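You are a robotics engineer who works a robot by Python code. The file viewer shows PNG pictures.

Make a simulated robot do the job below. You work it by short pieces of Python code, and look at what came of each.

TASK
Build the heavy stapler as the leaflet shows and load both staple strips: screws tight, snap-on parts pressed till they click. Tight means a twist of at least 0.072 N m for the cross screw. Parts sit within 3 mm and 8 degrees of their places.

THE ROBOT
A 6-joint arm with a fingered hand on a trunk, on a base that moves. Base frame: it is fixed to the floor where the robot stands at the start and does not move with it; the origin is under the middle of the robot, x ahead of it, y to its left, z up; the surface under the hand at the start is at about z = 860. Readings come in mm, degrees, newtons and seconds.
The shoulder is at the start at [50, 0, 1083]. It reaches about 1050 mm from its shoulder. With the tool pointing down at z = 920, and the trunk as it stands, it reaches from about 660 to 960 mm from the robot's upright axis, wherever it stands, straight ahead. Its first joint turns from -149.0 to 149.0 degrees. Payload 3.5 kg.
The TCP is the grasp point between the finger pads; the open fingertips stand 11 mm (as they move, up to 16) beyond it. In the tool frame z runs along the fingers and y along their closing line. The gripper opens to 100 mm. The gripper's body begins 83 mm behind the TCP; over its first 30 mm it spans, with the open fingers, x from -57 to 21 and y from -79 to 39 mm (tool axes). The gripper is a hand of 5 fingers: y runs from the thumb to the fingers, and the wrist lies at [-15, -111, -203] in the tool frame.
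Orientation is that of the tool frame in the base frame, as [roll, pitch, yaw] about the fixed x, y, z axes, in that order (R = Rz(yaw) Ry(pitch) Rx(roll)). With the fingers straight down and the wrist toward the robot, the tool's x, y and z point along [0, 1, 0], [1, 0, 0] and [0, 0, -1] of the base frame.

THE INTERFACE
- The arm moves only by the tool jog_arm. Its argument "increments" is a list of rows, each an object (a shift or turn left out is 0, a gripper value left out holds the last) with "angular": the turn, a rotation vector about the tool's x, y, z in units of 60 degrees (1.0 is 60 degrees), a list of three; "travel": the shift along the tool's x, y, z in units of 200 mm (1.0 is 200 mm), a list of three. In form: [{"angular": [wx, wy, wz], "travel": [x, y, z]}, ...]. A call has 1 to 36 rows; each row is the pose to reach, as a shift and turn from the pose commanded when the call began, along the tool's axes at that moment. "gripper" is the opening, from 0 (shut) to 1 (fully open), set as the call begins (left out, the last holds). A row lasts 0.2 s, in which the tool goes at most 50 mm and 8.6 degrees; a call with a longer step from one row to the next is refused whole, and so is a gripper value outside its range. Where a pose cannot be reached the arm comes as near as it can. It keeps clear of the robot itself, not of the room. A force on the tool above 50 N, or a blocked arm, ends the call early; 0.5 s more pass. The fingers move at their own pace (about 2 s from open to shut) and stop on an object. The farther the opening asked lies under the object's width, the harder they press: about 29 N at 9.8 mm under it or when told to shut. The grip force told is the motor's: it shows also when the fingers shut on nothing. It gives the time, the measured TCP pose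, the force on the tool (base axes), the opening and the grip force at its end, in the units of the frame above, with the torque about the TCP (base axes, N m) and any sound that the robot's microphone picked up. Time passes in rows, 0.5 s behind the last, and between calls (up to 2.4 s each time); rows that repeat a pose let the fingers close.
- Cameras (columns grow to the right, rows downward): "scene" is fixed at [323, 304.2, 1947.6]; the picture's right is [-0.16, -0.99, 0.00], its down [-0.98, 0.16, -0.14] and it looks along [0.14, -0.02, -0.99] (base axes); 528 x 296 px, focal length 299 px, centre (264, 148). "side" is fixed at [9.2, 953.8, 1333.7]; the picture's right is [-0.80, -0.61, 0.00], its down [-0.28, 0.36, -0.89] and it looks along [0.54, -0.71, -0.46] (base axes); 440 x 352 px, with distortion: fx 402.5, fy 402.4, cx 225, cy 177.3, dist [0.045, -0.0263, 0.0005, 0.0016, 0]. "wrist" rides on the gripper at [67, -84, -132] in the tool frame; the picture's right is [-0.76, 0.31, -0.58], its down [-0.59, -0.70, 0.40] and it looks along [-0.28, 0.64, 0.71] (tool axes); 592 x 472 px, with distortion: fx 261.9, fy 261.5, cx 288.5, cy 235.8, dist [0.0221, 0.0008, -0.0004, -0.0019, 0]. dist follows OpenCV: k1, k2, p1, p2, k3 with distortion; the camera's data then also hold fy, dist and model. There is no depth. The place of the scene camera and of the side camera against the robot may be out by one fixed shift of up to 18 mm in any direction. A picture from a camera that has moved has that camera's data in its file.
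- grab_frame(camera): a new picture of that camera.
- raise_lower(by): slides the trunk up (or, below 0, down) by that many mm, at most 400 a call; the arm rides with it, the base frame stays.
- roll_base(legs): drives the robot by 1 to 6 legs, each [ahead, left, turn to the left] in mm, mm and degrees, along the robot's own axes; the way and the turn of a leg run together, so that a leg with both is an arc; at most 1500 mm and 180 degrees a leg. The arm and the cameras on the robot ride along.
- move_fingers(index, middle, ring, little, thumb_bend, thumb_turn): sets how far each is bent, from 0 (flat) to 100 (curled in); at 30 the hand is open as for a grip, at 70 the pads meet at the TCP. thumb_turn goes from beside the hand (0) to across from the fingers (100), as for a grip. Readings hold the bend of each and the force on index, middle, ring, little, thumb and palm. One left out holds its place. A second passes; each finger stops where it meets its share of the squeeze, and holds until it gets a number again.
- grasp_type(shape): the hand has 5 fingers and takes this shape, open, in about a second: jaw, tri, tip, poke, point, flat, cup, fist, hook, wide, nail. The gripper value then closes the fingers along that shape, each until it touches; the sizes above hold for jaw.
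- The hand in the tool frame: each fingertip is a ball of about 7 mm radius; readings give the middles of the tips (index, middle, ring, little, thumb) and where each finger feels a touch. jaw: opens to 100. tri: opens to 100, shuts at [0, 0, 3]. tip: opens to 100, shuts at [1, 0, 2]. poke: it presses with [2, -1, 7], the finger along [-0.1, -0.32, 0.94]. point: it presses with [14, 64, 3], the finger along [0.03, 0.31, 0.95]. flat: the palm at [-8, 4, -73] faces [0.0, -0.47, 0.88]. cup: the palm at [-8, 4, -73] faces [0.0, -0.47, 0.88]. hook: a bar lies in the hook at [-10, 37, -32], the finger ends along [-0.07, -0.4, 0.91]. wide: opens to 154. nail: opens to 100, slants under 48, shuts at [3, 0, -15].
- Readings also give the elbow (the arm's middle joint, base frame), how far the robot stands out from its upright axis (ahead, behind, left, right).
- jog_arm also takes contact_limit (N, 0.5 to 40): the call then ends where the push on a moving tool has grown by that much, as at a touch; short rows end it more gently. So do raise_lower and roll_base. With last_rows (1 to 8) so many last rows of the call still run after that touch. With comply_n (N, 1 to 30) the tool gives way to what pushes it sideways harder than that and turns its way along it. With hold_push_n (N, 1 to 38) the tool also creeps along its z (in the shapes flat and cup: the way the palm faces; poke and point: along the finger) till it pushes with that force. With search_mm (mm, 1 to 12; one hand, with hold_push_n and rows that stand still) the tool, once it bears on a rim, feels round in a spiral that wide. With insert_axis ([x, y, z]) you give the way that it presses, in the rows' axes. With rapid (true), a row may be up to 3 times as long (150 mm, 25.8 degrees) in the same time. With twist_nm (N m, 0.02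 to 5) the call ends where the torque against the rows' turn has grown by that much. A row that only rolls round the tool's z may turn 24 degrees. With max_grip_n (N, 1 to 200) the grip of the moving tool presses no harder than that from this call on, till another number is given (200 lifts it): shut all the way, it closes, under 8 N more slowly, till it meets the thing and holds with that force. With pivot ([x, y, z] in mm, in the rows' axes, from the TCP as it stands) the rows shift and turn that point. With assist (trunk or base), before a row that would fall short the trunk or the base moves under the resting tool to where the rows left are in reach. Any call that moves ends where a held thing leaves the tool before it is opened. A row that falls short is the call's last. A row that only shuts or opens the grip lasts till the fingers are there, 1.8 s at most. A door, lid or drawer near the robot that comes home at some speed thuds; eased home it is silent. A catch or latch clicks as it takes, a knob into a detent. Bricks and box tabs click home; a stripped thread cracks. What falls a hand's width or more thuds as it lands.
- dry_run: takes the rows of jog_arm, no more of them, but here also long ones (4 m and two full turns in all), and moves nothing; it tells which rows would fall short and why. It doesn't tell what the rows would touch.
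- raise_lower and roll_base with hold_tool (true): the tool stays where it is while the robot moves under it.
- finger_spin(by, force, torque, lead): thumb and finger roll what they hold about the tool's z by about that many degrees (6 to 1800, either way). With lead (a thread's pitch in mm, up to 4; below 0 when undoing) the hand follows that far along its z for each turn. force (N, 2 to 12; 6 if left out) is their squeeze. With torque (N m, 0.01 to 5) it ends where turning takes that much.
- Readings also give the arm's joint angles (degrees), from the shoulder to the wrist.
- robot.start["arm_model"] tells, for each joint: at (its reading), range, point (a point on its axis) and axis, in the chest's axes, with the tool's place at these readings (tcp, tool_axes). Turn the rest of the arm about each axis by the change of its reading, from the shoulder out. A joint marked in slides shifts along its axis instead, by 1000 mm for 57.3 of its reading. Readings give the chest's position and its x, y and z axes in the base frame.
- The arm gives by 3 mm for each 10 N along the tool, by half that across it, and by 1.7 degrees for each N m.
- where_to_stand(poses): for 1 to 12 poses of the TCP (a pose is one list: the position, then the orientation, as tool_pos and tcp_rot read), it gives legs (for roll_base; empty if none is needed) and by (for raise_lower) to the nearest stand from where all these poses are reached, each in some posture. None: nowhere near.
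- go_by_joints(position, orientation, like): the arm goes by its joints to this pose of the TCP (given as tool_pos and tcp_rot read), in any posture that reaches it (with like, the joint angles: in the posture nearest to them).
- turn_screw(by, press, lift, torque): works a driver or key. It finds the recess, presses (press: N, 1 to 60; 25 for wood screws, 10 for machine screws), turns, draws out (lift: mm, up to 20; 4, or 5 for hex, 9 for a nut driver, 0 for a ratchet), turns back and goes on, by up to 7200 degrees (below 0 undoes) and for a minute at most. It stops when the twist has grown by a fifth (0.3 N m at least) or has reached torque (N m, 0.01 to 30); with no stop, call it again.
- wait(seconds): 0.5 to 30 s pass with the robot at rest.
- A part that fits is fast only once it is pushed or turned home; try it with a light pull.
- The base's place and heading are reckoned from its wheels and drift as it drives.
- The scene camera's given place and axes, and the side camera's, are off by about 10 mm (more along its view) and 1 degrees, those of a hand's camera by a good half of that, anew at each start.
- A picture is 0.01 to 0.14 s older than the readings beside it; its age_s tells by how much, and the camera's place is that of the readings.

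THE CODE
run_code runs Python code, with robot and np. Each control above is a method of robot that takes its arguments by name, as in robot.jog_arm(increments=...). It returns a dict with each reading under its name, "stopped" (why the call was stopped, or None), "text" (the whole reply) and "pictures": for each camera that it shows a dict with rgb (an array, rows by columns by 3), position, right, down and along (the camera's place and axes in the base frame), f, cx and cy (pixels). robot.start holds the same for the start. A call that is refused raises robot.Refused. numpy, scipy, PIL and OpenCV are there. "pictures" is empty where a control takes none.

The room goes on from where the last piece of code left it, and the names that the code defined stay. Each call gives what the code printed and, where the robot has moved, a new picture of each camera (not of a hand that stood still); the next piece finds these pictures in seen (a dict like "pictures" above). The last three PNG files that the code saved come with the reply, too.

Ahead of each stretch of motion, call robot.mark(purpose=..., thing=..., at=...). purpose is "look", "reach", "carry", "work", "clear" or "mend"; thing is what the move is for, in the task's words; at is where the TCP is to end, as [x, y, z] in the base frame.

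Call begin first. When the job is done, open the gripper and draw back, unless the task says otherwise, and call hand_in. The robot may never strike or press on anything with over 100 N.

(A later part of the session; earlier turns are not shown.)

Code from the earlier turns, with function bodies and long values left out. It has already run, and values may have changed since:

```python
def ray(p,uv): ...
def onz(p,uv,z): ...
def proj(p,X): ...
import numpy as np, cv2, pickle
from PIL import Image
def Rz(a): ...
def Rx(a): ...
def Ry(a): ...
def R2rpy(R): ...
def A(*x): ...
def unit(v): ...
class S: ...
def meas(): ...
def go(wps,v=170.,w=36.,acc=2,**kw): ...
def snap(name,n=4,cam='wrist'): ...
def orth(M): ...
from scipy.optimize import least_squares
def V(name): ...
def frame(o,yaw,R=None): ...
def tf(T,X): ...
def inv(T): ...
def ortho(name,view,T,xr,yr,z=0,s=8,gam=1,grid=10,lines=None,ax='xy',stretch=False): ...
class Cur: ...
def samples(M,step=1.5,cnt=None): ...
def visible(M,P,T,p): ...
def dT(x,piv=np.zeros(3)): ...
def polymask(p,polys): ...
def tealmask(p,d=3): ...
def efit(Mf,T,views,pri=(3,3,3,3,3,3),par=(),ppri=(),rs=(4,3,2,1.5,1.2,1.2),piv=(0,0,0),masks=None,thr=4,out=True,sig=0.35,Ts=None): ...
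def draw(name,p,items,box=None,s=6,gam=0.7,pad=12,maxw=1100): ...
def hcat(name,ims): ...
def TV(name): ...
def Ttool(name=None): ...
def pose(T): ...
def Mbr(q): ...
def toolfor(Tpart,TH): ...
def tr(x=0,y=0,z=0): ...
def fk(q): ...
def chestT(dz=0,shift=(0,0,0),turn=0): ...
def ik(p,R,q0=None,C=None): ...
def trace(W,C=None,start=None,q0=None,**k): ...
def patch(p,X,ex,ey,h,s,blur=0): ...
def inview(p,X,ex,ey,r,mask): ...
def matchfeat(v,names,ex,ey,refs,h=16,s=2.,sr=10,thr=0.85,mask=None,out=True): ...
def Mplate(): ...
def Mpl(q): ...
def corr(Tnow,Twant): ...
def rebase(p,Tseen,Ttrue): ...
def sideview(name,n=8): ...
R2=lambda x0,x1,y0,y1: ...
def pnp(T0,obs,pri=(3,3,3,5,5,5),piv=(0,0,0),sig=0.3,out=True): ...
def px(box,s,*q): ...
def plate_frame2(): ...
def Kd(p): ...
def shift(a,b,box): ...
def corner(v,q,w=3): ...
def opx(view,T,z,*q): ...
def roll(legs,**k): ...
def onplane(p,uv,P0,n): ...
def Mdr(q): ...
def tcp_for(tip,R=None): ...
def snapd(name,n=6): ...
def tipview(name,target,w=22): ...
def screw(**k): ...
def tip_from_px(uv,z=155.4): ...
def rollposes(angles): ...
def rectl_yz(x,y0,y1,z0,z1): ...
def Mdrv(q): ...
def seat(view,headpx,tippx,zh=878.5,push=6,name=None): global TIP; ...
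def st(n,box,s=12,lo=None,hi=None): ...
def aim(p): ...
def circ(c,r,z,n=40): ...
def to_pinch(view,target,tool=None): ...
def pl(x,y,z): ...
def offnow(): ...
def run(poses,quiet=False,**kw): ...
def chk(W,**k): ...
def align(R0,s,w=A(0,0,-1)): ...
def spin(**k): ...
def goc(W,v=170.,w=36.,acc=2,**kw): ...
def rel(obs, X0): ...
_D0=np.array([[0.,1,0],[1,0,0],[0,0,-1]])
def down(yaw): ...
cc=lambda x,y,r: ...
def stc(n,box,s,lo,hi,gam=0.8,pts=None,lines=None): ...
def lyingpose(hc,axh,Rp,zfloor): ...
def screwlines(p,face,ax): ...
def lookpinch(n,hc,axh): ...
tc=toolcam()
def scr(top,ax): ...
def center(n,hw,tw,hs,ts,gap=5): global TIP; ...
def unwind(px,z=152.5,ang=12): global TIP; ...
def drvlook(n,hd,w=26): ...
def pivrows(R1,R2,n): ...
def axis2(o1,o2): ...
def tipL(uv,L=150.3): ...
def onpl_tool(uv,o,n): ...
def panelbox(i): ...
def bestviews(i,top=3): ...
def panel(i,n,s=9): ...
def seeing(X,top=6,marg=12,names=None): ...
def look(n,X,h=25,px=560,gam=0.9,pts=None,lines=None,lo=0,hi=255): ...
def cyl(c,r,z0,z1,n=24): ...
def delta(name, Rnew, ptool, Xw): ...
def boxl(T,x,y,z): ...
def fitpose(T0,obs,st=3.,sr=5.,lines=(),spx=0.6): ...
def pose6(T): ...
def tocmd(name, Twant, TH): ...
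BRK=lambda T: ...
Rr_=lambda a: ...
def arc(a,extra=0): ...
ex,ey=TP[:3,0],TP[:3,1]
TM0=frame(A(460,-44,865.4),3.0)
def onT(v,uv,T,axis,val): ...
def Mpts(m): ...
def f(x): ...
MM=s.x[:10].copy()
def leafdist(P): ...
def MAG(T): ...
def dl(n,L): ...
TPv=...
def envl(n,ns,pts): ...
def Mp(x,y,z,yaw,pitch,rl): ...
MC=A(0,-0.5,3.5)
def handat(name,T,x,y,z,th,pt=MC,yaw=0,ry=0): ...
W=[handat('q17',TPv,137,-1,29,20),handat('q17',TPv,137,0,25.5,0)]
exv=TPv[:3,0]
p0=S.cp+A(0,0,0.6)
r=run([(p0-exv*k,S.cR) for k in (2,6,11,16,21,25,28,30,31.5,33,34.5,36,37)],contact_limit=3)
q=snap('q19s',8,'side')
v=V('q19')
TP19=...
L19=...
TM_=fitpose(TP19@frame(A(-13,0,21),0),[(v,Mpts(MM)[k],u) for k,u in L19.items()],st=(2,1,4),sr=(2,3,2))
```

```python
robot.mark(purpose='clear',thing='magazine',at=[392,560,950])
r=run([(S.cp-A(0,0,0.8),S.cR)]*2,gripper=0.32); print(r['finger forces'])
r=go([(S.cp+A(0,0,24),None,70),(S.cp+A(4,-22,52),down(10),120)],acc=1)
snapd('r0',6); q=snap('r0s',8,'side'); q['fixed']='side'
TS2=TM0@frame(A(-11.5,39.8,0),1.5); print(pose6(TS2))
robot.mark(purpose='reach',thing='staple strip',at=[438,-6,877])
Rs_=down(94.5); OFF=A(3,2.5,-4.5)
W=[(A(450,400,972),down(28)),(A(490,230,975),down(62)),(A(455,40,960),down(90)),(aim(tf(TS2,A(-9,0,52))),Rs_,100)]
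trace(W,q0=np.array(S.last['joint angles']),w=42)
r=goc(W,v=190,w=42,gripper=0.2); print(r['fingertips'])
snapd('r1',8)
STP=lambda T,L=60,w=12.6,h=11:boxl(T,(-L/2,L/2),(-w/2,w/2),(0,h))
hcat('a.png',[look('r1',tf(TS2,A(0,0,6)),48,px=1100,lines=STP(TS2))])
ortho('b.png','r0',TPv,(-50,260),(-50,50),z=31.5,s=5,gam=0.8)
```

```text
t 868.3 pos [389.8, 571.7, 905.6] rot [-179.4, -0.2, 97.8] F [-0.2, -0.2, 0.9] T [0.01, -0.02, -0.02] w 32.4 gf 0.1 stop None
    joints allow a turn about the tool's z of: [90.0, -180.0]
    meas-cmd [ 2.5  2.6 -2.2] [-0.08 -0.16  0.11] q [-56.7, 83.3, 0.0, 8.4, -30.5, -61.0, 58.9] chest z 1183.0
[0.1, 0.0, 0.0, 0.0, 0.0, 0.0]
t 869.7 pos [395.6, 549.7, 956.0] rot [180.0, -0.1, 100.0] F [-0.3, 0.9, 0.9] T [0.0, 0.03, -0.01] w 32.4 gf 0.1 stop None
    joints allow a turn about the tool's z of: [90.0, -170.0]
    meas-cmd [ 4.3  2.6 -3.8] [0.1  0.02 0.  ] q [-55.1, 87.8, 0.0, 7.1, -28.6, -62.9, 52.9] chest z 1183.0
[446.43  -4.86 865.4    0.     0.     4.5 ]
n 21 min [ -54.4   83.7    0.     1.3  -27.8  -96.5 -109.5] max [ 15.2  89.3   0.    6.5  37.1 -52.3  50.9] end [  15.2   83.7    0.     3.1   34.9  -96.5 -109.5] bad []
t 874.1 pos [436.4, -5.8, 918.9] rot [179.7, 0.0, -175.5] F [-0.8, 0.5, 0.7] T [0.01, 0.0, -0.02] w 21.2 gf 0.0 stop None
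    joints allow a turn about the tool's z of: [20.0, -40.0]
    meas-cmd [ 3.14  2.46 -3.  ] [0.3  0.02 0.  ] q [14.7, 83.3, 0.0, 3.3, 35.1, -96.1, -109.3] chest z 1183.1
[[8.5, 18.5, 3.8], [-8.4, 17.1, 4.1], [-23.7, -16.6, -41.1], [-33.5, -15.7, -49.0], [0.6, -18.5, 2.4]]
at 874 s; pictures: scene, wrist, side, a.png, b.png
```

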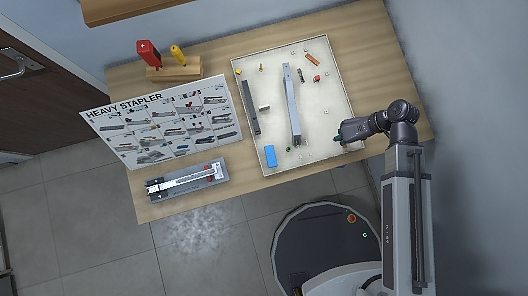

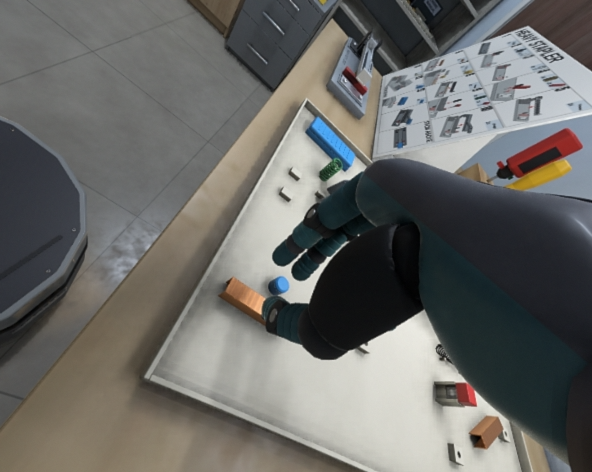

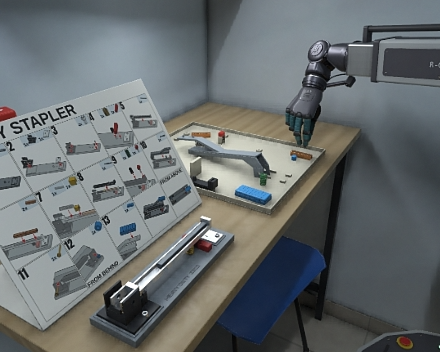

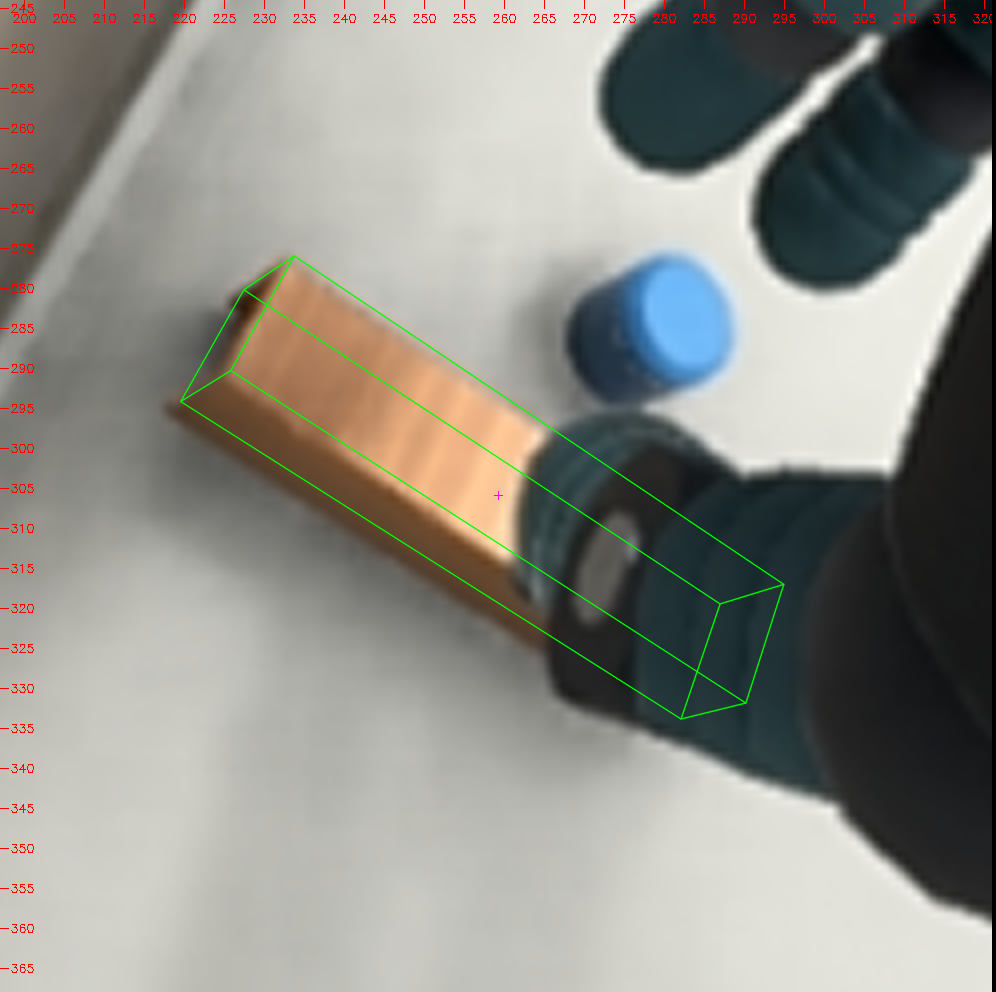

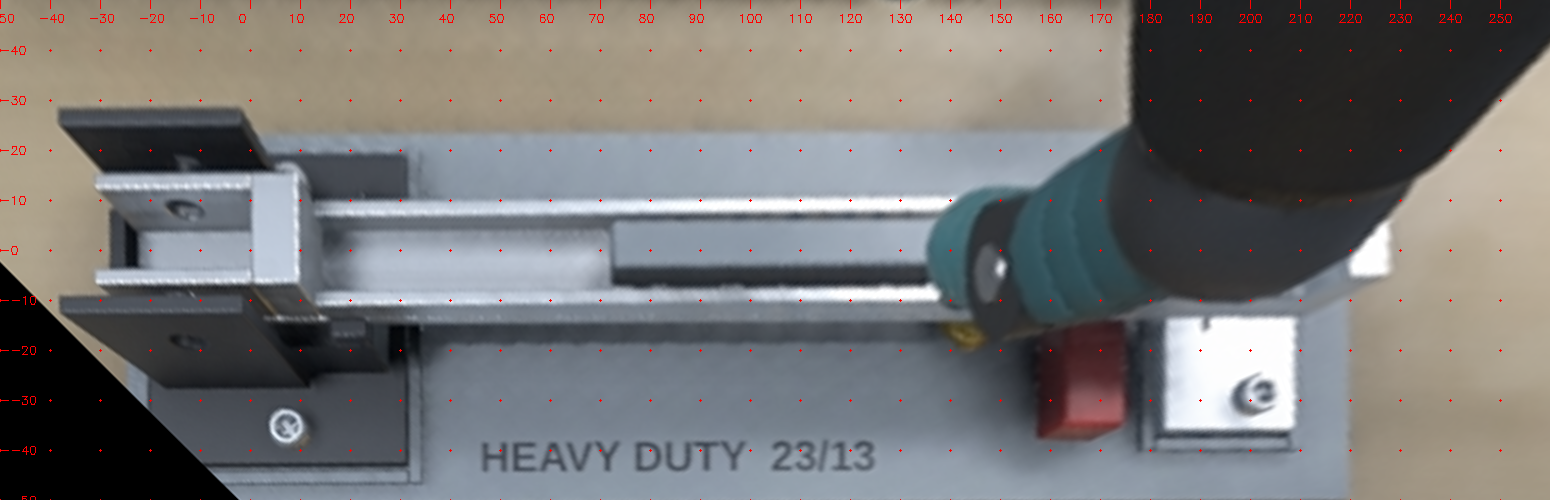

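```python
hcat('a.png',[stc('q4',(45,62,185,185),7,0,255,gam=1.0),stc('r1',(210,270,270,330),13,0,255,gam=0.9)])
hcat('b.png',[stc('q3',(380,360,440,395),14,0,255,gam=0.8),stc('r1',(462,408,512,458),14,0,255,gam=0.8)])
```

```text
at 874 s; pictures: a.png, b.png
```

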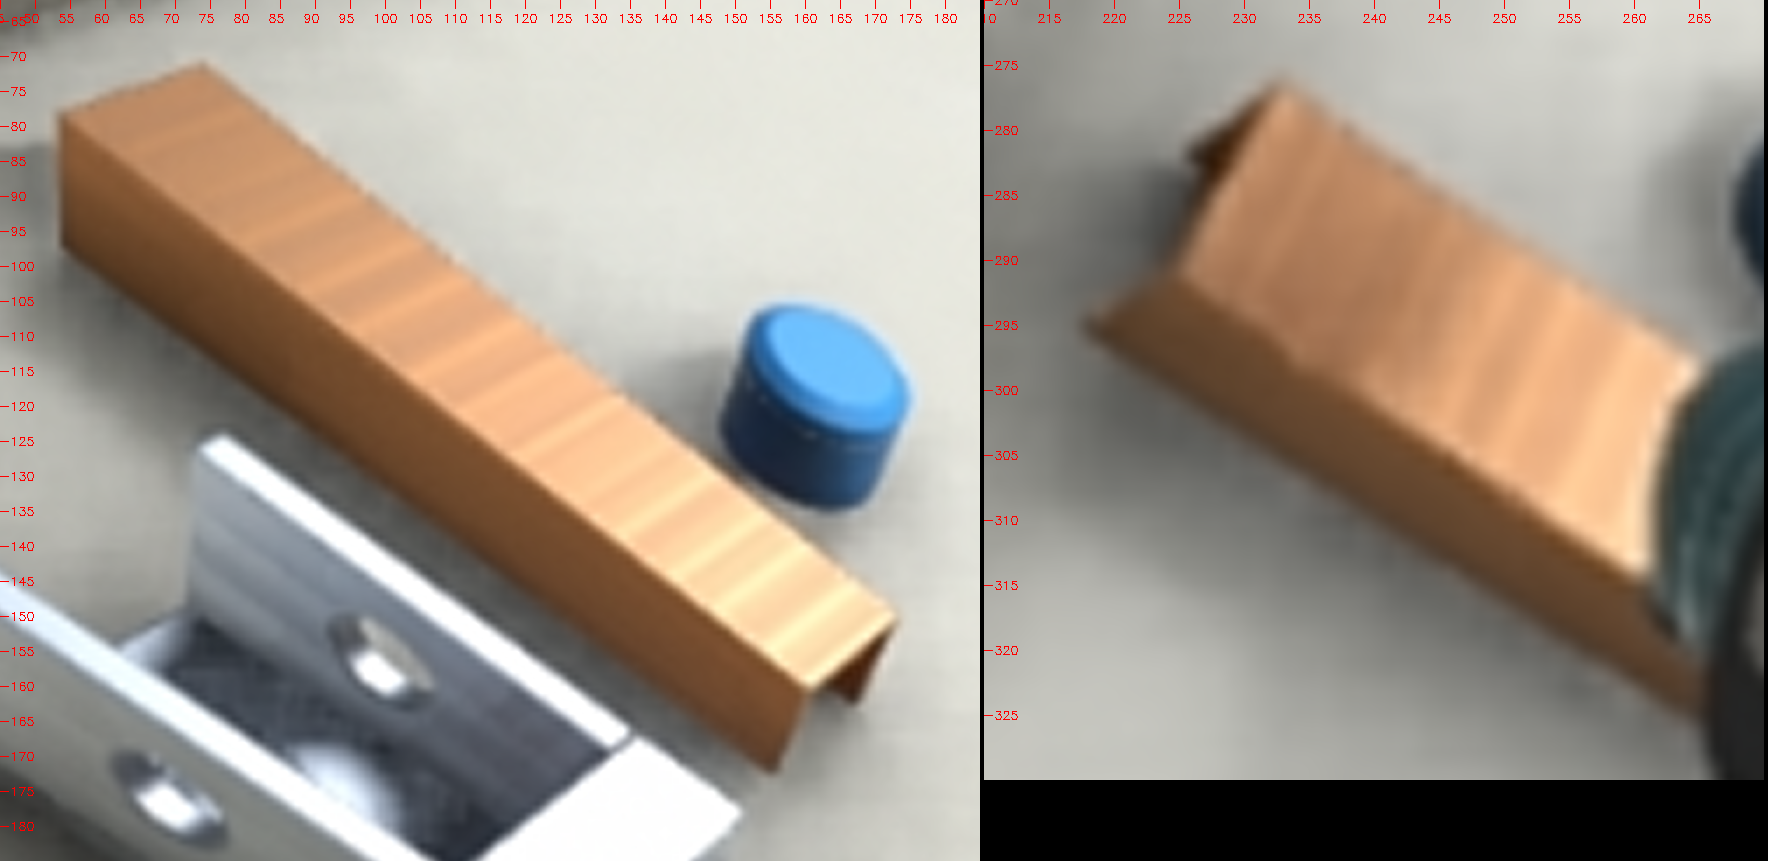

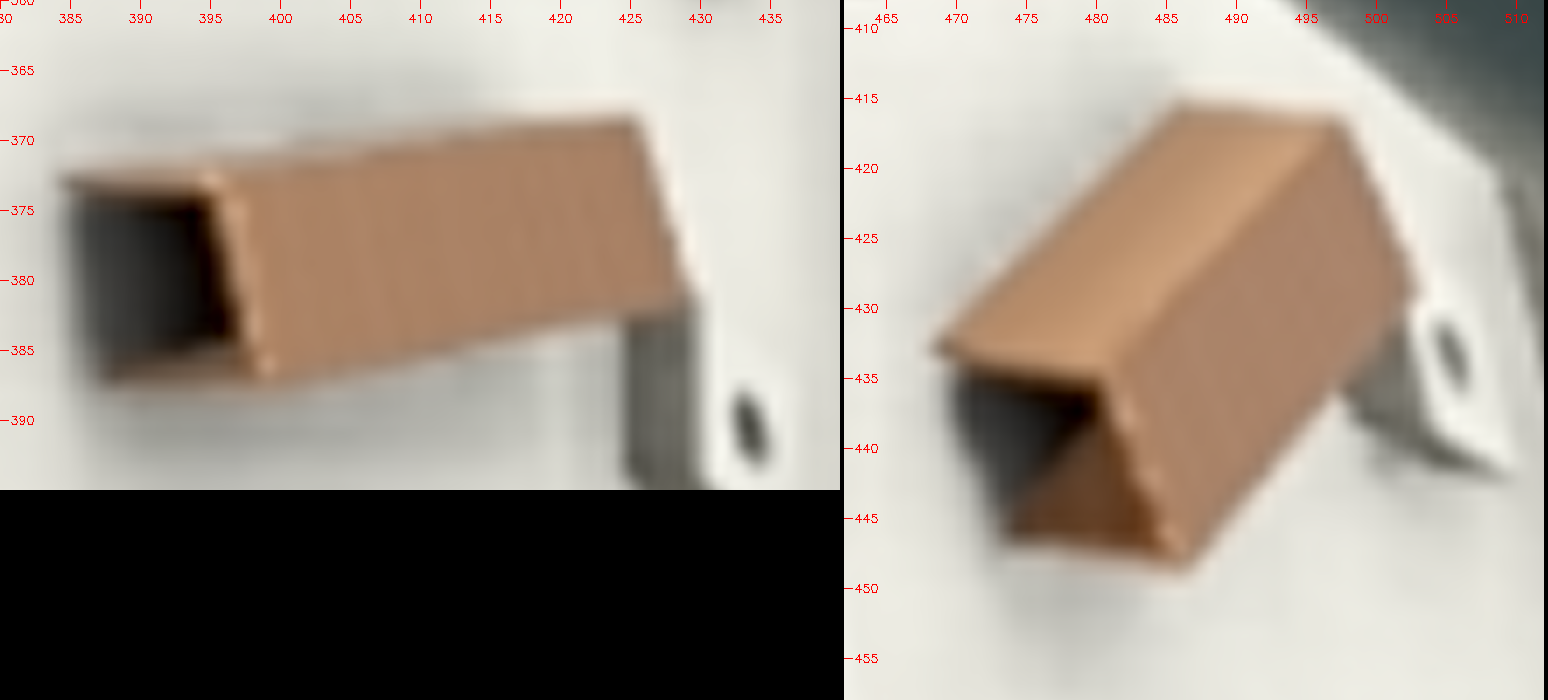

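```python
obsS=[('q4',(-1,-1,1),(53,78.3)),('q4',(-1,1,1),(74.3,70.5)),('q4',(-1,-1,0),(53.5,97)),('q4',(1,-1,1),(160.3,160.5)),('q4',(1,1,1),(173.3,150)),('q4',(1,-1,0),(155.7,173)),('q4',(1,1,0),(167.7,162.7)),
('r1',(-1,1,1),(233,275.5)),('r1',(-1,-1,1),(224.7,290.7)),('r1',(-1,-1,0),(217.3,295.3)),('r1',(-1,1,0),(225.3,281.3))]
def f(x):
    L,w,h=x[:3]; T=TS2@frame(x[3:6],x[6]); e=[]
    for n,s_,u in obsS: e.append(proj(V(n),tf(T,A(s_[0]*L/2,s_[1]*w/2,s_[2]*h))+(x[7:10] if n=='q4' else 0))-A(*u))
    v=V('r1'); a=unit(tf(T,A(-L/2,-w/2,0))-v['position']); b=unit(tf(T,A(L/2,-w/2,0))-v['position'])
    return np.r_[np.concatenate(e),ray(v,[(264,325.7)])@unit(np.cross(a,b))*262,x[7:10]/1.5,x[5]/1.5]
s=least_squares(f,np.r_[60,12.6,13,np.zeros(7)]); print(s.x.round(2),s.fun.round(1)); SL,SW,SH_=s.x[:3]; TS2n=TS2@frame(s.x[3:6],s.x[6]); print(pose6(TS2n))
print('cap',tf(inv(TS2n),onz(V('r1'),(282.7,283.3),879)),tf(inv(TS2n),onz(V('r1'),(273.7,287),865)))
```

```text
[60.14 12.79 12.94 -0.87 -1.62 -0.21 -0.43  0.48  0.97  0.25] [-0.2 -0.5 -0.1  0.3  0.2  0.3  0.2  0.2  0.2  0.1 -0.5  0.   0.1 -0.3 -0.   0.5 -0.1 -0.  -0.  -0.1  0.2 -0.3  0.4  0.3  0.6  0.2 -0.1]
[445.69  -6.54 865.19   0.     0.     4.07]
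cap [ 8.6  25.46 13.81] [ 8.6  26.3  -0.19]
at 874 s; pictures: none, as the robot has not moved
```

```python
SL,SW,SH_=60.1,12.8,13.0
Rs_=down(94.1)@Ry(-1); HB=A(0,-0.4,3.4)
pt=delta('r1',Rs_,HB,tf(TS2n,A(-11,-0.5,9.3)))
r=go([(pt+A(0,0,12),Rs_,70),(pt,None,25)],acc=1)
snapd('r2',3); print(tf(inv(TS2n)@Ttool('r2'),np.array(r['fingertips']))[[0,1,4]])
STP=lambda T:boxl(T,(-SL/2,SL/2),(-SW/2,SW/2),(0,SH_))
hcat('a.png',[look('r2',tf(TS2n,A(-10,5,6)),36,px=900,lines=STP(TS2n))])
```

```text
t 875.8 pos [435.9, -8.3, 877.7] rot [180.0, 1.1, -176.0] F [0.4, -0.4, 0.5] T [0.0, 0.01, 0.01] w 21.2 gf 0.0 stop None
    joints allow a turn about the tool's z of: [30.0, -70.0]
    meas-cmd [ 5.69  1.84 -3.32] [ 0.01 -0.1  -0.1 ] q [15.2, 79.0, 0.0, 3.3, 35.0, -91.6, -112.4] chest z 1183.1
[[-17.38  17.19   8.69]
 [ -0.48  15.77   8.72]
 [ -9.54 -19.82  10.27]]
at 876 s; pictures: scene, wrist, side, a.png
```

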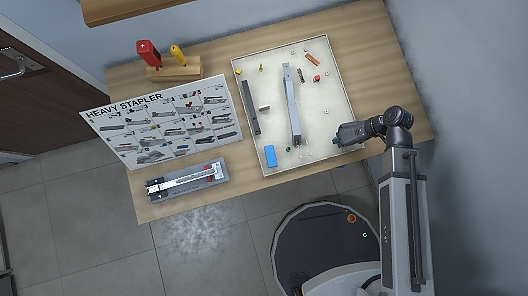

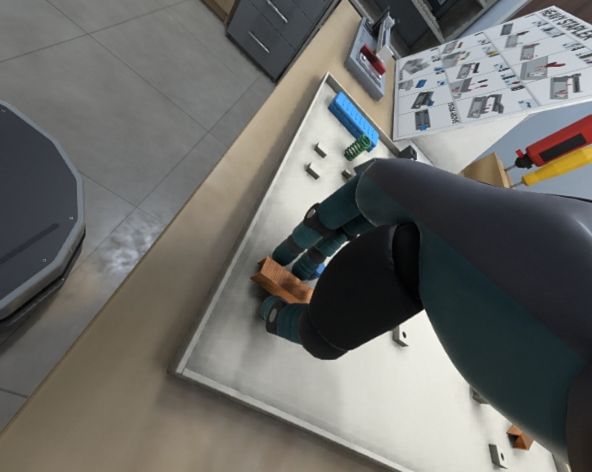

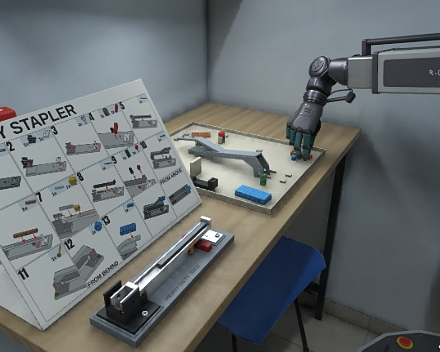

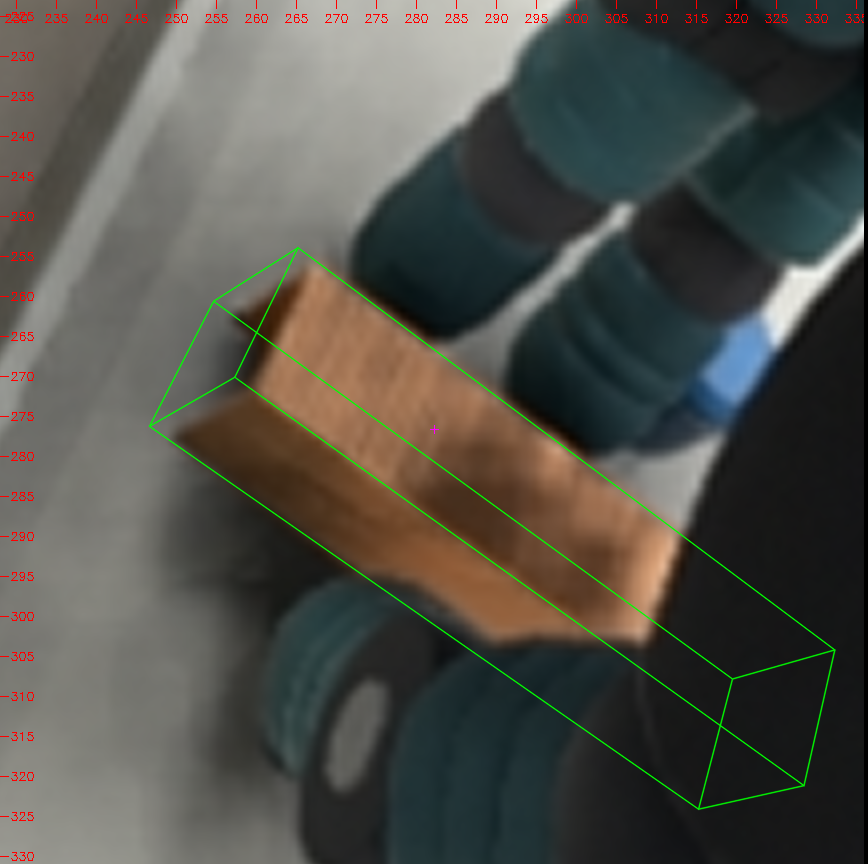

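```python
r=run([(S.cp+A(0,0.9,-0.3),S.cR)]*5,gripper=0,max_grip_n=9); print(r['fingertips'],r['finger forces'])
snapd('r3',3)
robot.mark(purpose='carry',thing='staple strip',at=[398,510,916])
r=go([(S.cp+A(0,0,14),None,40),(S.cp+A(8,12,70),None,110)],acc=1); print(r['fingertips'],r['finger forces'])
snapd('r4',6)
hcat('a.png',[stc('r3',(240,245,320,310),10,0,255,gam=0.8),stc('r4',(240,245,320,310),10,0,255,gam=0.8)])
```

```text
t 877.7 pos [434.5, -4.9, 877.5] rot [180.0, 1.1, -176.0] F [-0.1, -0.2, -0.1] T [-0.06, 0.03, 0.01] w 9.9 gf 8.3 stop None
    mean force: [0.26, -0.22, -0.09] | touch: [[8.4, 7.8, 3.2], [-8.6, 6.1, 3.9], -, -, [0.1, -6.3, 2.2]] | joints allow a turn about the tool's z of: [20.0, -70.0]
    meas-cmd [ 4.29  4.34 -3.22] [ 0.01 -0.1  -0.1 ] q [15.0, 79.0, 0.0, 3.2, 35.0, -91.5, -112.3] chest z 1183.1
[[8.1, 12.0, 3.2], [-8.0, 10.0, 4.0], [-23.0, -19.3, -50.0], [-31.3, -18.3, -60.4], [0.4, -12.1, 2.2]] [3.9, 4.1, 0.1, 0.0, 8.0, 0.0]
t 879.4 pos [443.2, 6.6, 946.9] rot [-179.9, 1.1, -176.0] F [0.0, 0.0, 0.3] T [0.02, 0.03, 0.01] w 9.9 gf 8.7 stop None
    touch: [[8.9, 7.0, 3.4], [-7.9, 5.3, 4.3], -, -, [0.1, -6.3, 2.6]] | joints allow a turn about the tool's z of: [20.0, -40.0]
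    meas-cmd [ 4.99  3.84 -3.82] [-0.09 -0.11 -0.1 ] q [13.6, 86.5, 0.0, 3.0, 35.6, -96.8, -106.8] chest z 1183.1
[[8.1, 12.0, 3.2], [-8.0, 10.0, 4.0], [-22.7, -20.3, -54.3], [-32.2, -16.8, -63.3], [0.4, -12.1, 2.2]] [3.9, 4.2, 0.1, 0.0, 8.0, 0.0]
at 879 s; pictures: scene, wrist, side, a.png
```

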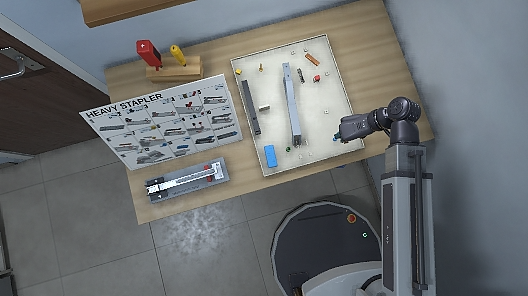

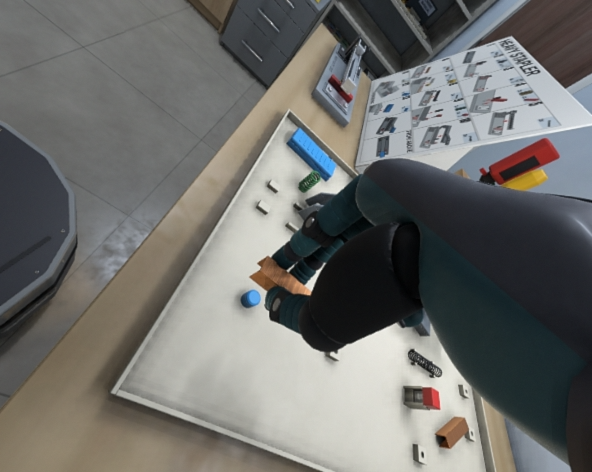

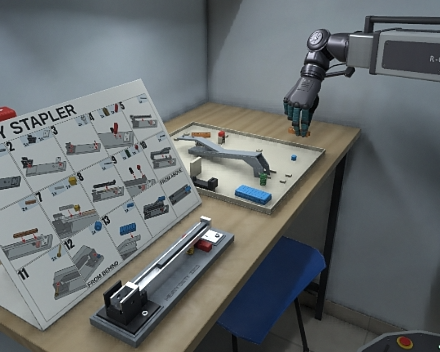

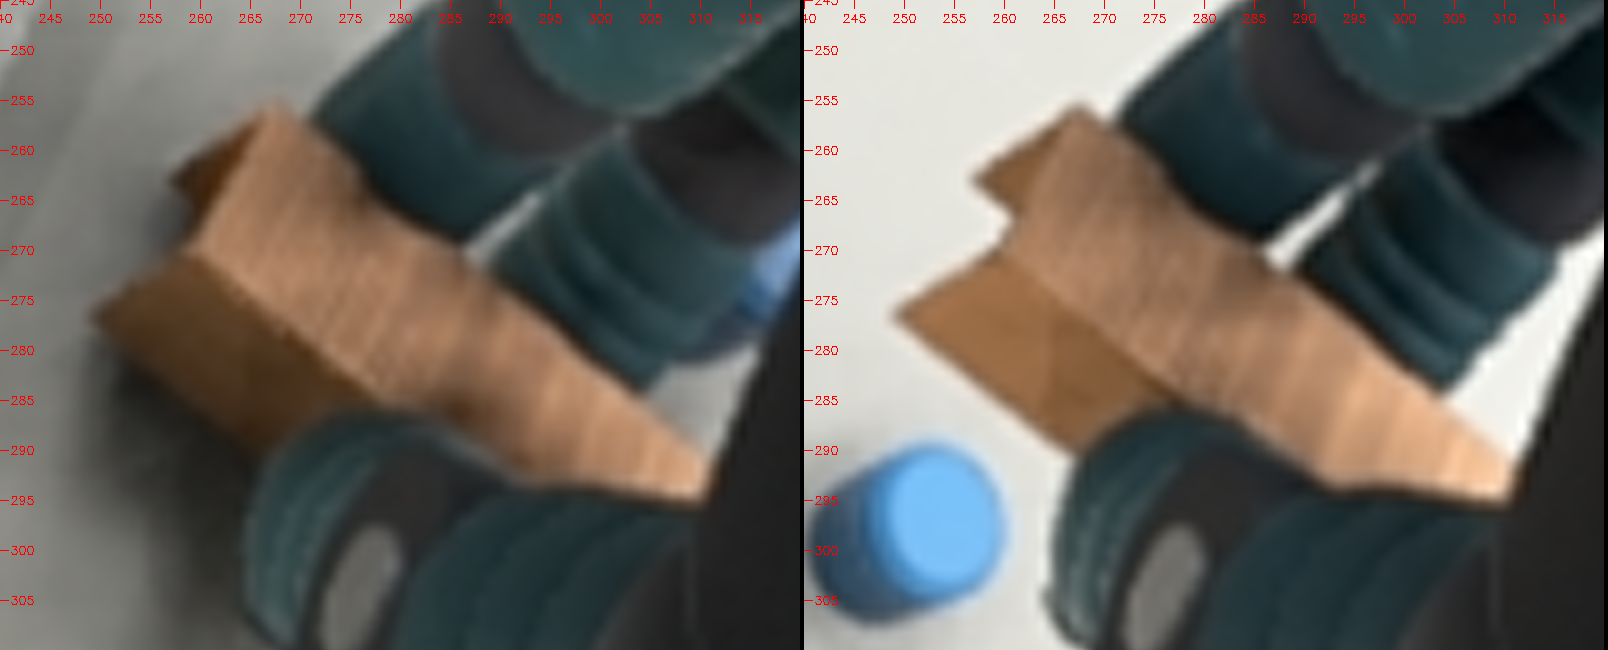

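```python
def Sp(s_): return (s_[0]*SL/2,s_[1]*SW/2,s_[2]*SH_)
T0_=inv(Ttool('r3'))@TS2n; print(T0_.round(2))
THS=fitpose(T0_,[(tc,Sp((-1,1,1)),(267.7,255)),(tc,Sp((-1,-1,1)),(259.5,270)),(tc,Sp((-1,-1,0)),(248.7,276.5)),(tc,Sp((-1,1,0)),(256.3,263))],st=(3,2,0.6),sr=(3,1,5),lines=[(tc,Sp((-1,1,1)),Sp((1,1,1)),[(307,288),(311,291.3)]),(tc,Sp((-1,-1,0)),Sp((1,-1,0)),[(266.5,290.5)]),(tc,Sp((-1,-1,1)),Sp((1,-1,1)),[(278,285)])],spx=0.4); print(THS.round(3))
TMg=TPv@frame(A(-13,0,21.5),0)
pS,RS_=toolfor(TMg@frame(A(187,0,28),0),THS); print(pS,R2rpy(RS_)); OFF=A(2.7,2.5,-3)
W=[(A(490,230,978),down(60)),(A(450,400,972),down(26)),(aim(pS+A(3,-14,20)),RS_),(aim(pS),RS_,60)]
trace(W,q0=np.array(S.last['joint angles']),w=40)
r=goc(W,v=180,w=40); print(r['fingertips'],r['finger forces'])
snapd('r5',8); q=snap('r5s',8,'side'); q['fixed']='side'
ortho('a.png','r5',TMg,(20,260),(-50,50),z=10.5,s=7,gam=0.8)
hcat('b.png',[stc('r5',(225,235,345,345),10,0,255,gam=0.8,lines=dl('r5',STP(Ttool('r5')@THS)))])
```

```text
[[-1.    0.   -0.02 -9.61]
 [ 0.    1.   -0.   -1.74]
 [ 0.02 -0.   -1.   12.6 ]
 [ 0.    0.    0.    1.  ]]
fit dq [ 0.63  1.2  -0.23 -3.15 -0.16 -3.84] sd [0.29 0.44 0.56 0.86 0.66 0.59] res [ 0.   0.   0.  -0.1 -0.3  0.5  0.4 -0.6  0.1  0.1 -0.5  0.1]
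[[ -1.    -0.07  -0.02 -10.24]
 [ -0.07   1.     0.06  -0.54]
 [  0.01   0.06  -1.    12.84]
 [  0.     0.     0.     1.  ]]
[399.06 510.54 938.35] [177.29   0.76 101.45]
n 20 min [ -53.5   85.5    0.     1.1  -30.9  -96.2 -105.1] max [ 13.1  89.6   0.    4.8  37.1 -52.2  52.1] end [-53.5  85.5   0.    4.8 -30.9 -58.3  52.1] bad []
t 883.6 pos [399.4, 511.5, 939.0] rot [177.2, 1.0, 101.7] F [0.8, -1.1, -0.7] T [-0.03, 0.01, 0.0] w 10.0 gf 8.8 stop None
    touch: [[8.9, 6.8, 3.2], [-7.7, 4.8, 3.2], -, -, [-0.2, -6.3, 2.8]] | joints allow a turn about the tool's z of: [100.0, -170.0]
    meas-cmd [ 4.24  3.66 -2.35] [-0.21 -0.13  0.25] q [-53.2, 85.3, 0.0, 5.1, -30.7, -57.8, 51.6] chest z 1183.3
[[8.1, 12.0, 3.2], [-9.0, 9.6, 2.7], [-23.2, -18.8, -55.2], [-32.2, -16.8, -63.3], [0.6, -12.6, 2.2]] [3.4, 4.6, 0.0, 0.1, 8.1, 0.1]
at 884 s; pictures: scene, wrist, side, a.png, b.png
```

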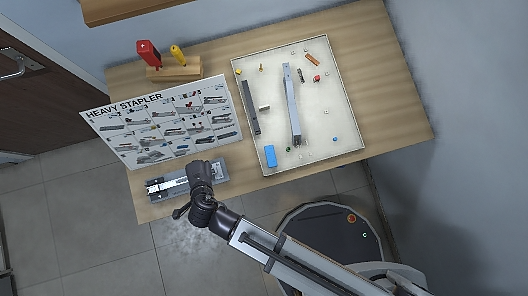

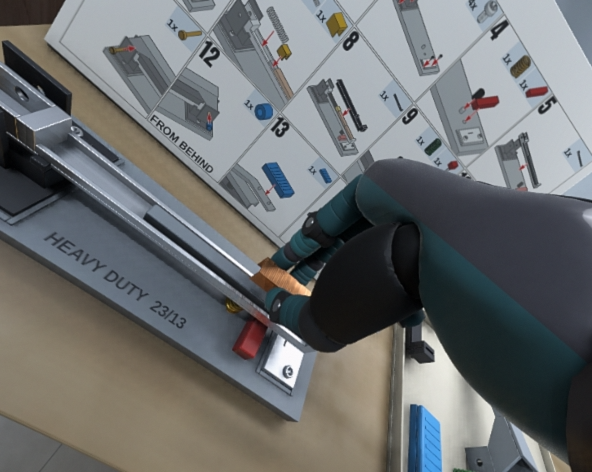

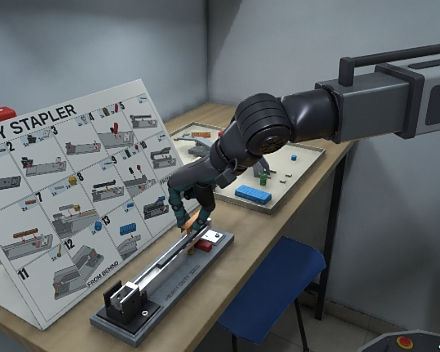

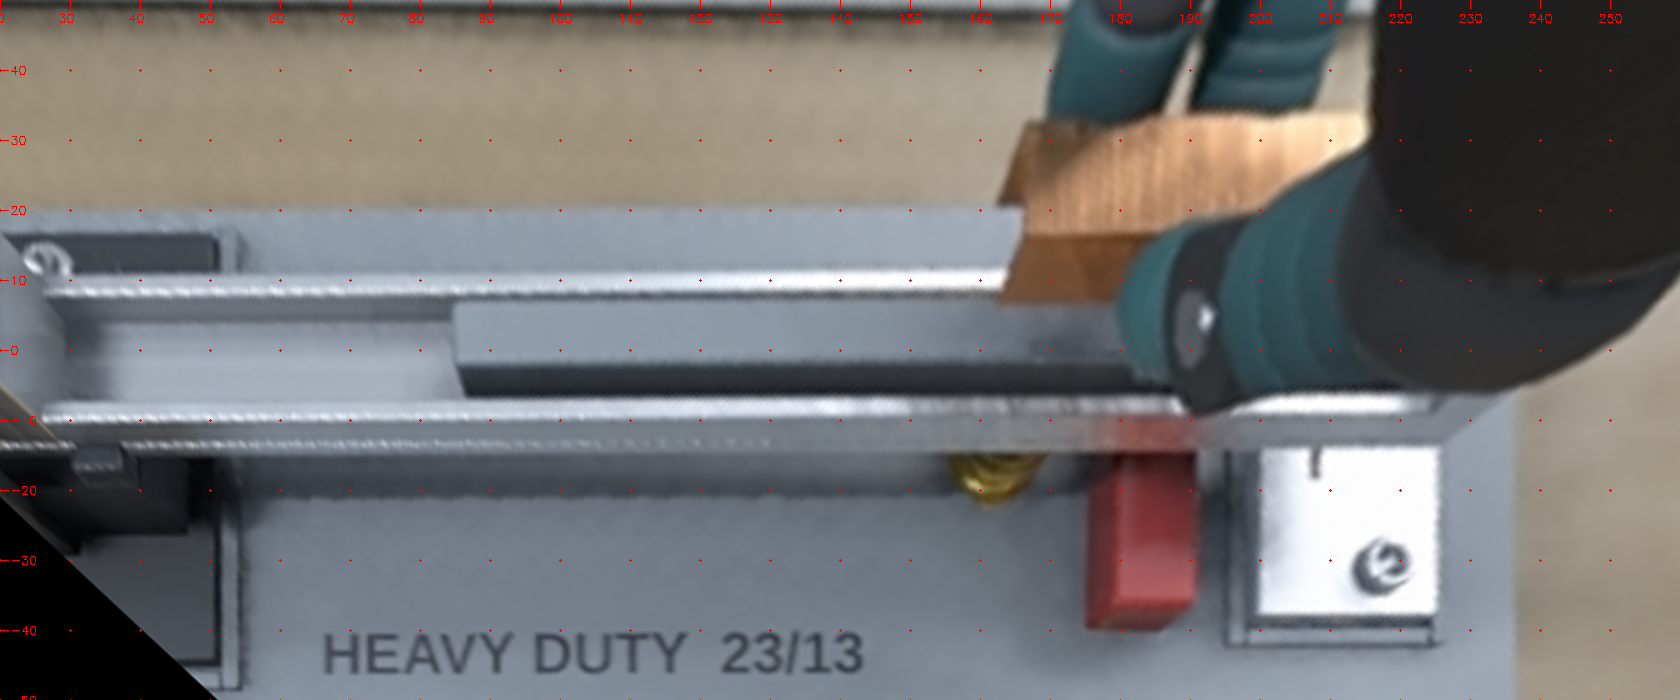

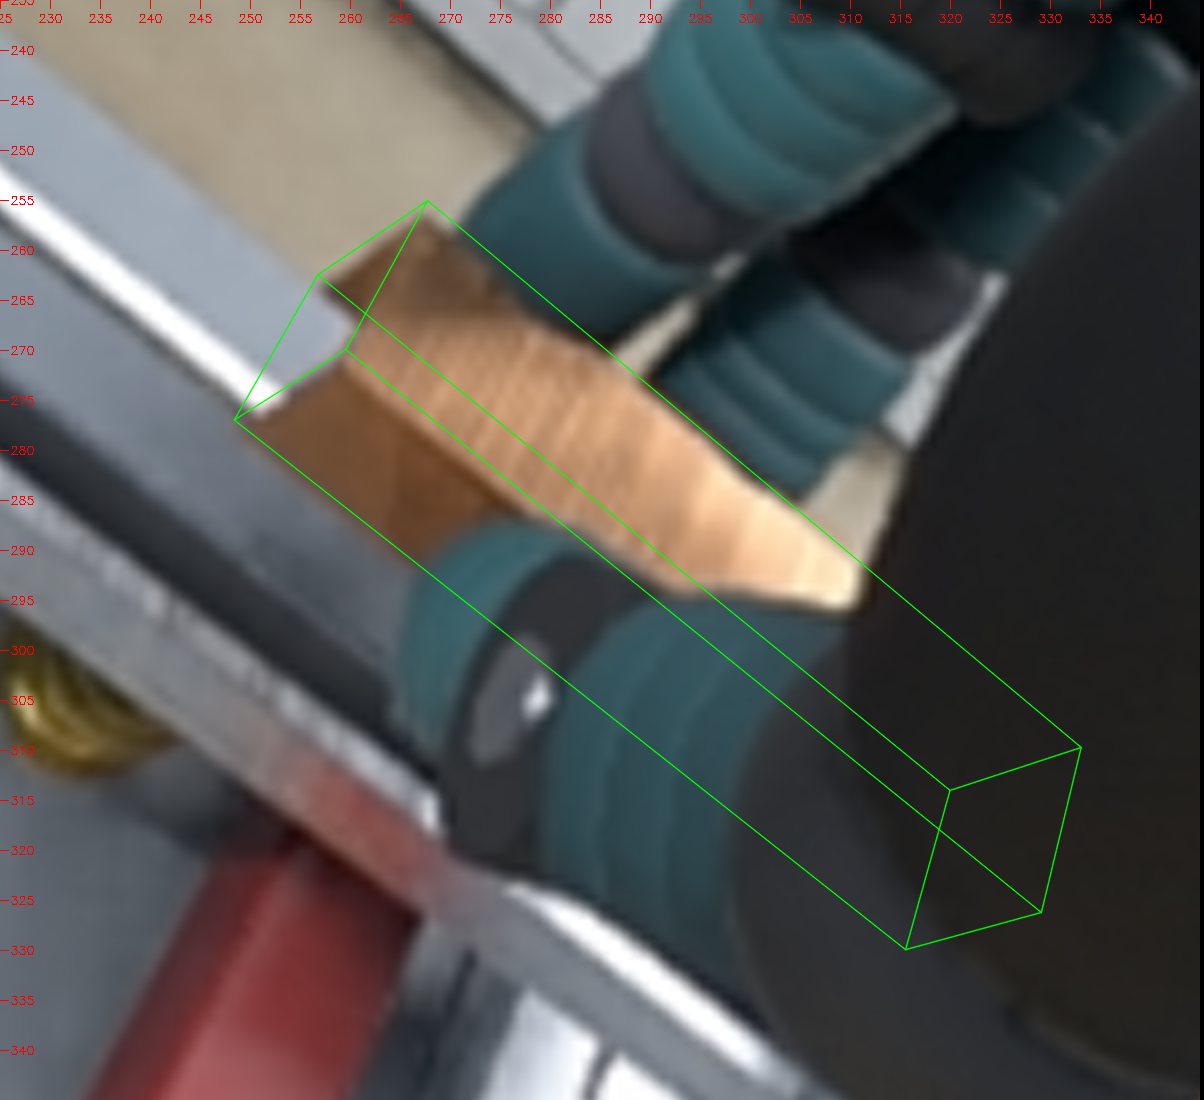

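```python
THS=fitpose(THS,[(tc,Sp((-1,1,1)),(267.3,256)),(tc,Sp((-1,-1,1)),(259.3,270.7)),(tc,Sp((-1,-1,0)),(248.3,277.3)),(tc,Sp((-1,1,0)),(256.3,263.3))],st=(1,1,0.5),sr=(2,0.7,3),lines=[(tc,Sp((-1,1,1)),Sp((1,1,1)),[(307,288.3),(310.7,291.3),(288,272.3)]),(tc,Sp((-1,-1,0)),Sp((1,-1,0)),[(266,292.3)]),(tc,Sp((-1,-1,1)),Sp((1,-1,1)),[(277,286)])],spx=0.4)
TMg=TMg@frame(A(0.8,0.17,0),0.34); print(pose6(inv(TMg)@Ttool('r5')@THS))
pt,Rt=tocmd('r5',TMg@frame(A(189,0,15.8),0),THS)
r=go([(pt+A(0,0,6),Rt,25),(pt,None,15)],acc=1)
snapd('r6',8); q=snap('r6s',8,'side'); q['fixed']='side'
print(pose6(inv(TMg)@Ttool('r6')@THS))
Image.fromarray(np.vstack([ortho(None,'r6',TMg,(120,240),(-22,30),z=z,s=13,gam=0.8,grid=5) for z in (13.6,)])).save('a.png')
hcat('b.png',[stc('r6s',(170,210,220,255),18,0,255,gam=0.8)])
```

```text
fit dq [ 0.08 -0.37  0.    0.6  -0.07  0.35] sd [0.23 0.4  0.45 0.81 0.54 0.53] res [ 0.1 -0.2 -0.2  0.2 -0.2  0.5  0.2 -0.2 -0.1 -0.2 -0.4  0.5  0.6]
[185.46  -0.29  28.97   0.69  -0.3    0.28]
t 885.0 pos [398.8, 507.5, 926.3] rot [177.7, 0.4, 101.5] F [0.2, 0.0, 0.1] T [0.0, 0.01, 0.01] w 10.0 gf 9.3 stop None
    touch: [[9.5, 7.0, 2.7], [-8.8, 5.9, 3.6], -, -, [-0.4, -7.3, 2.8]] | joints allow a turn about the tool's z of: [100.0, -180.0]
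    meas-cmd [ 2.74  3.11 -1.92] [ 0.07 -0.25  0.32] q [-52.7, 84.1, 0.0, 5.0, -30.2, -56.7, 52.0] chest z 1183.3
[189.42  -1.12  15.73   0.1    0.27   0.02]
at 885 s; pictures: scene, wrist, side, a.png, b.png
```

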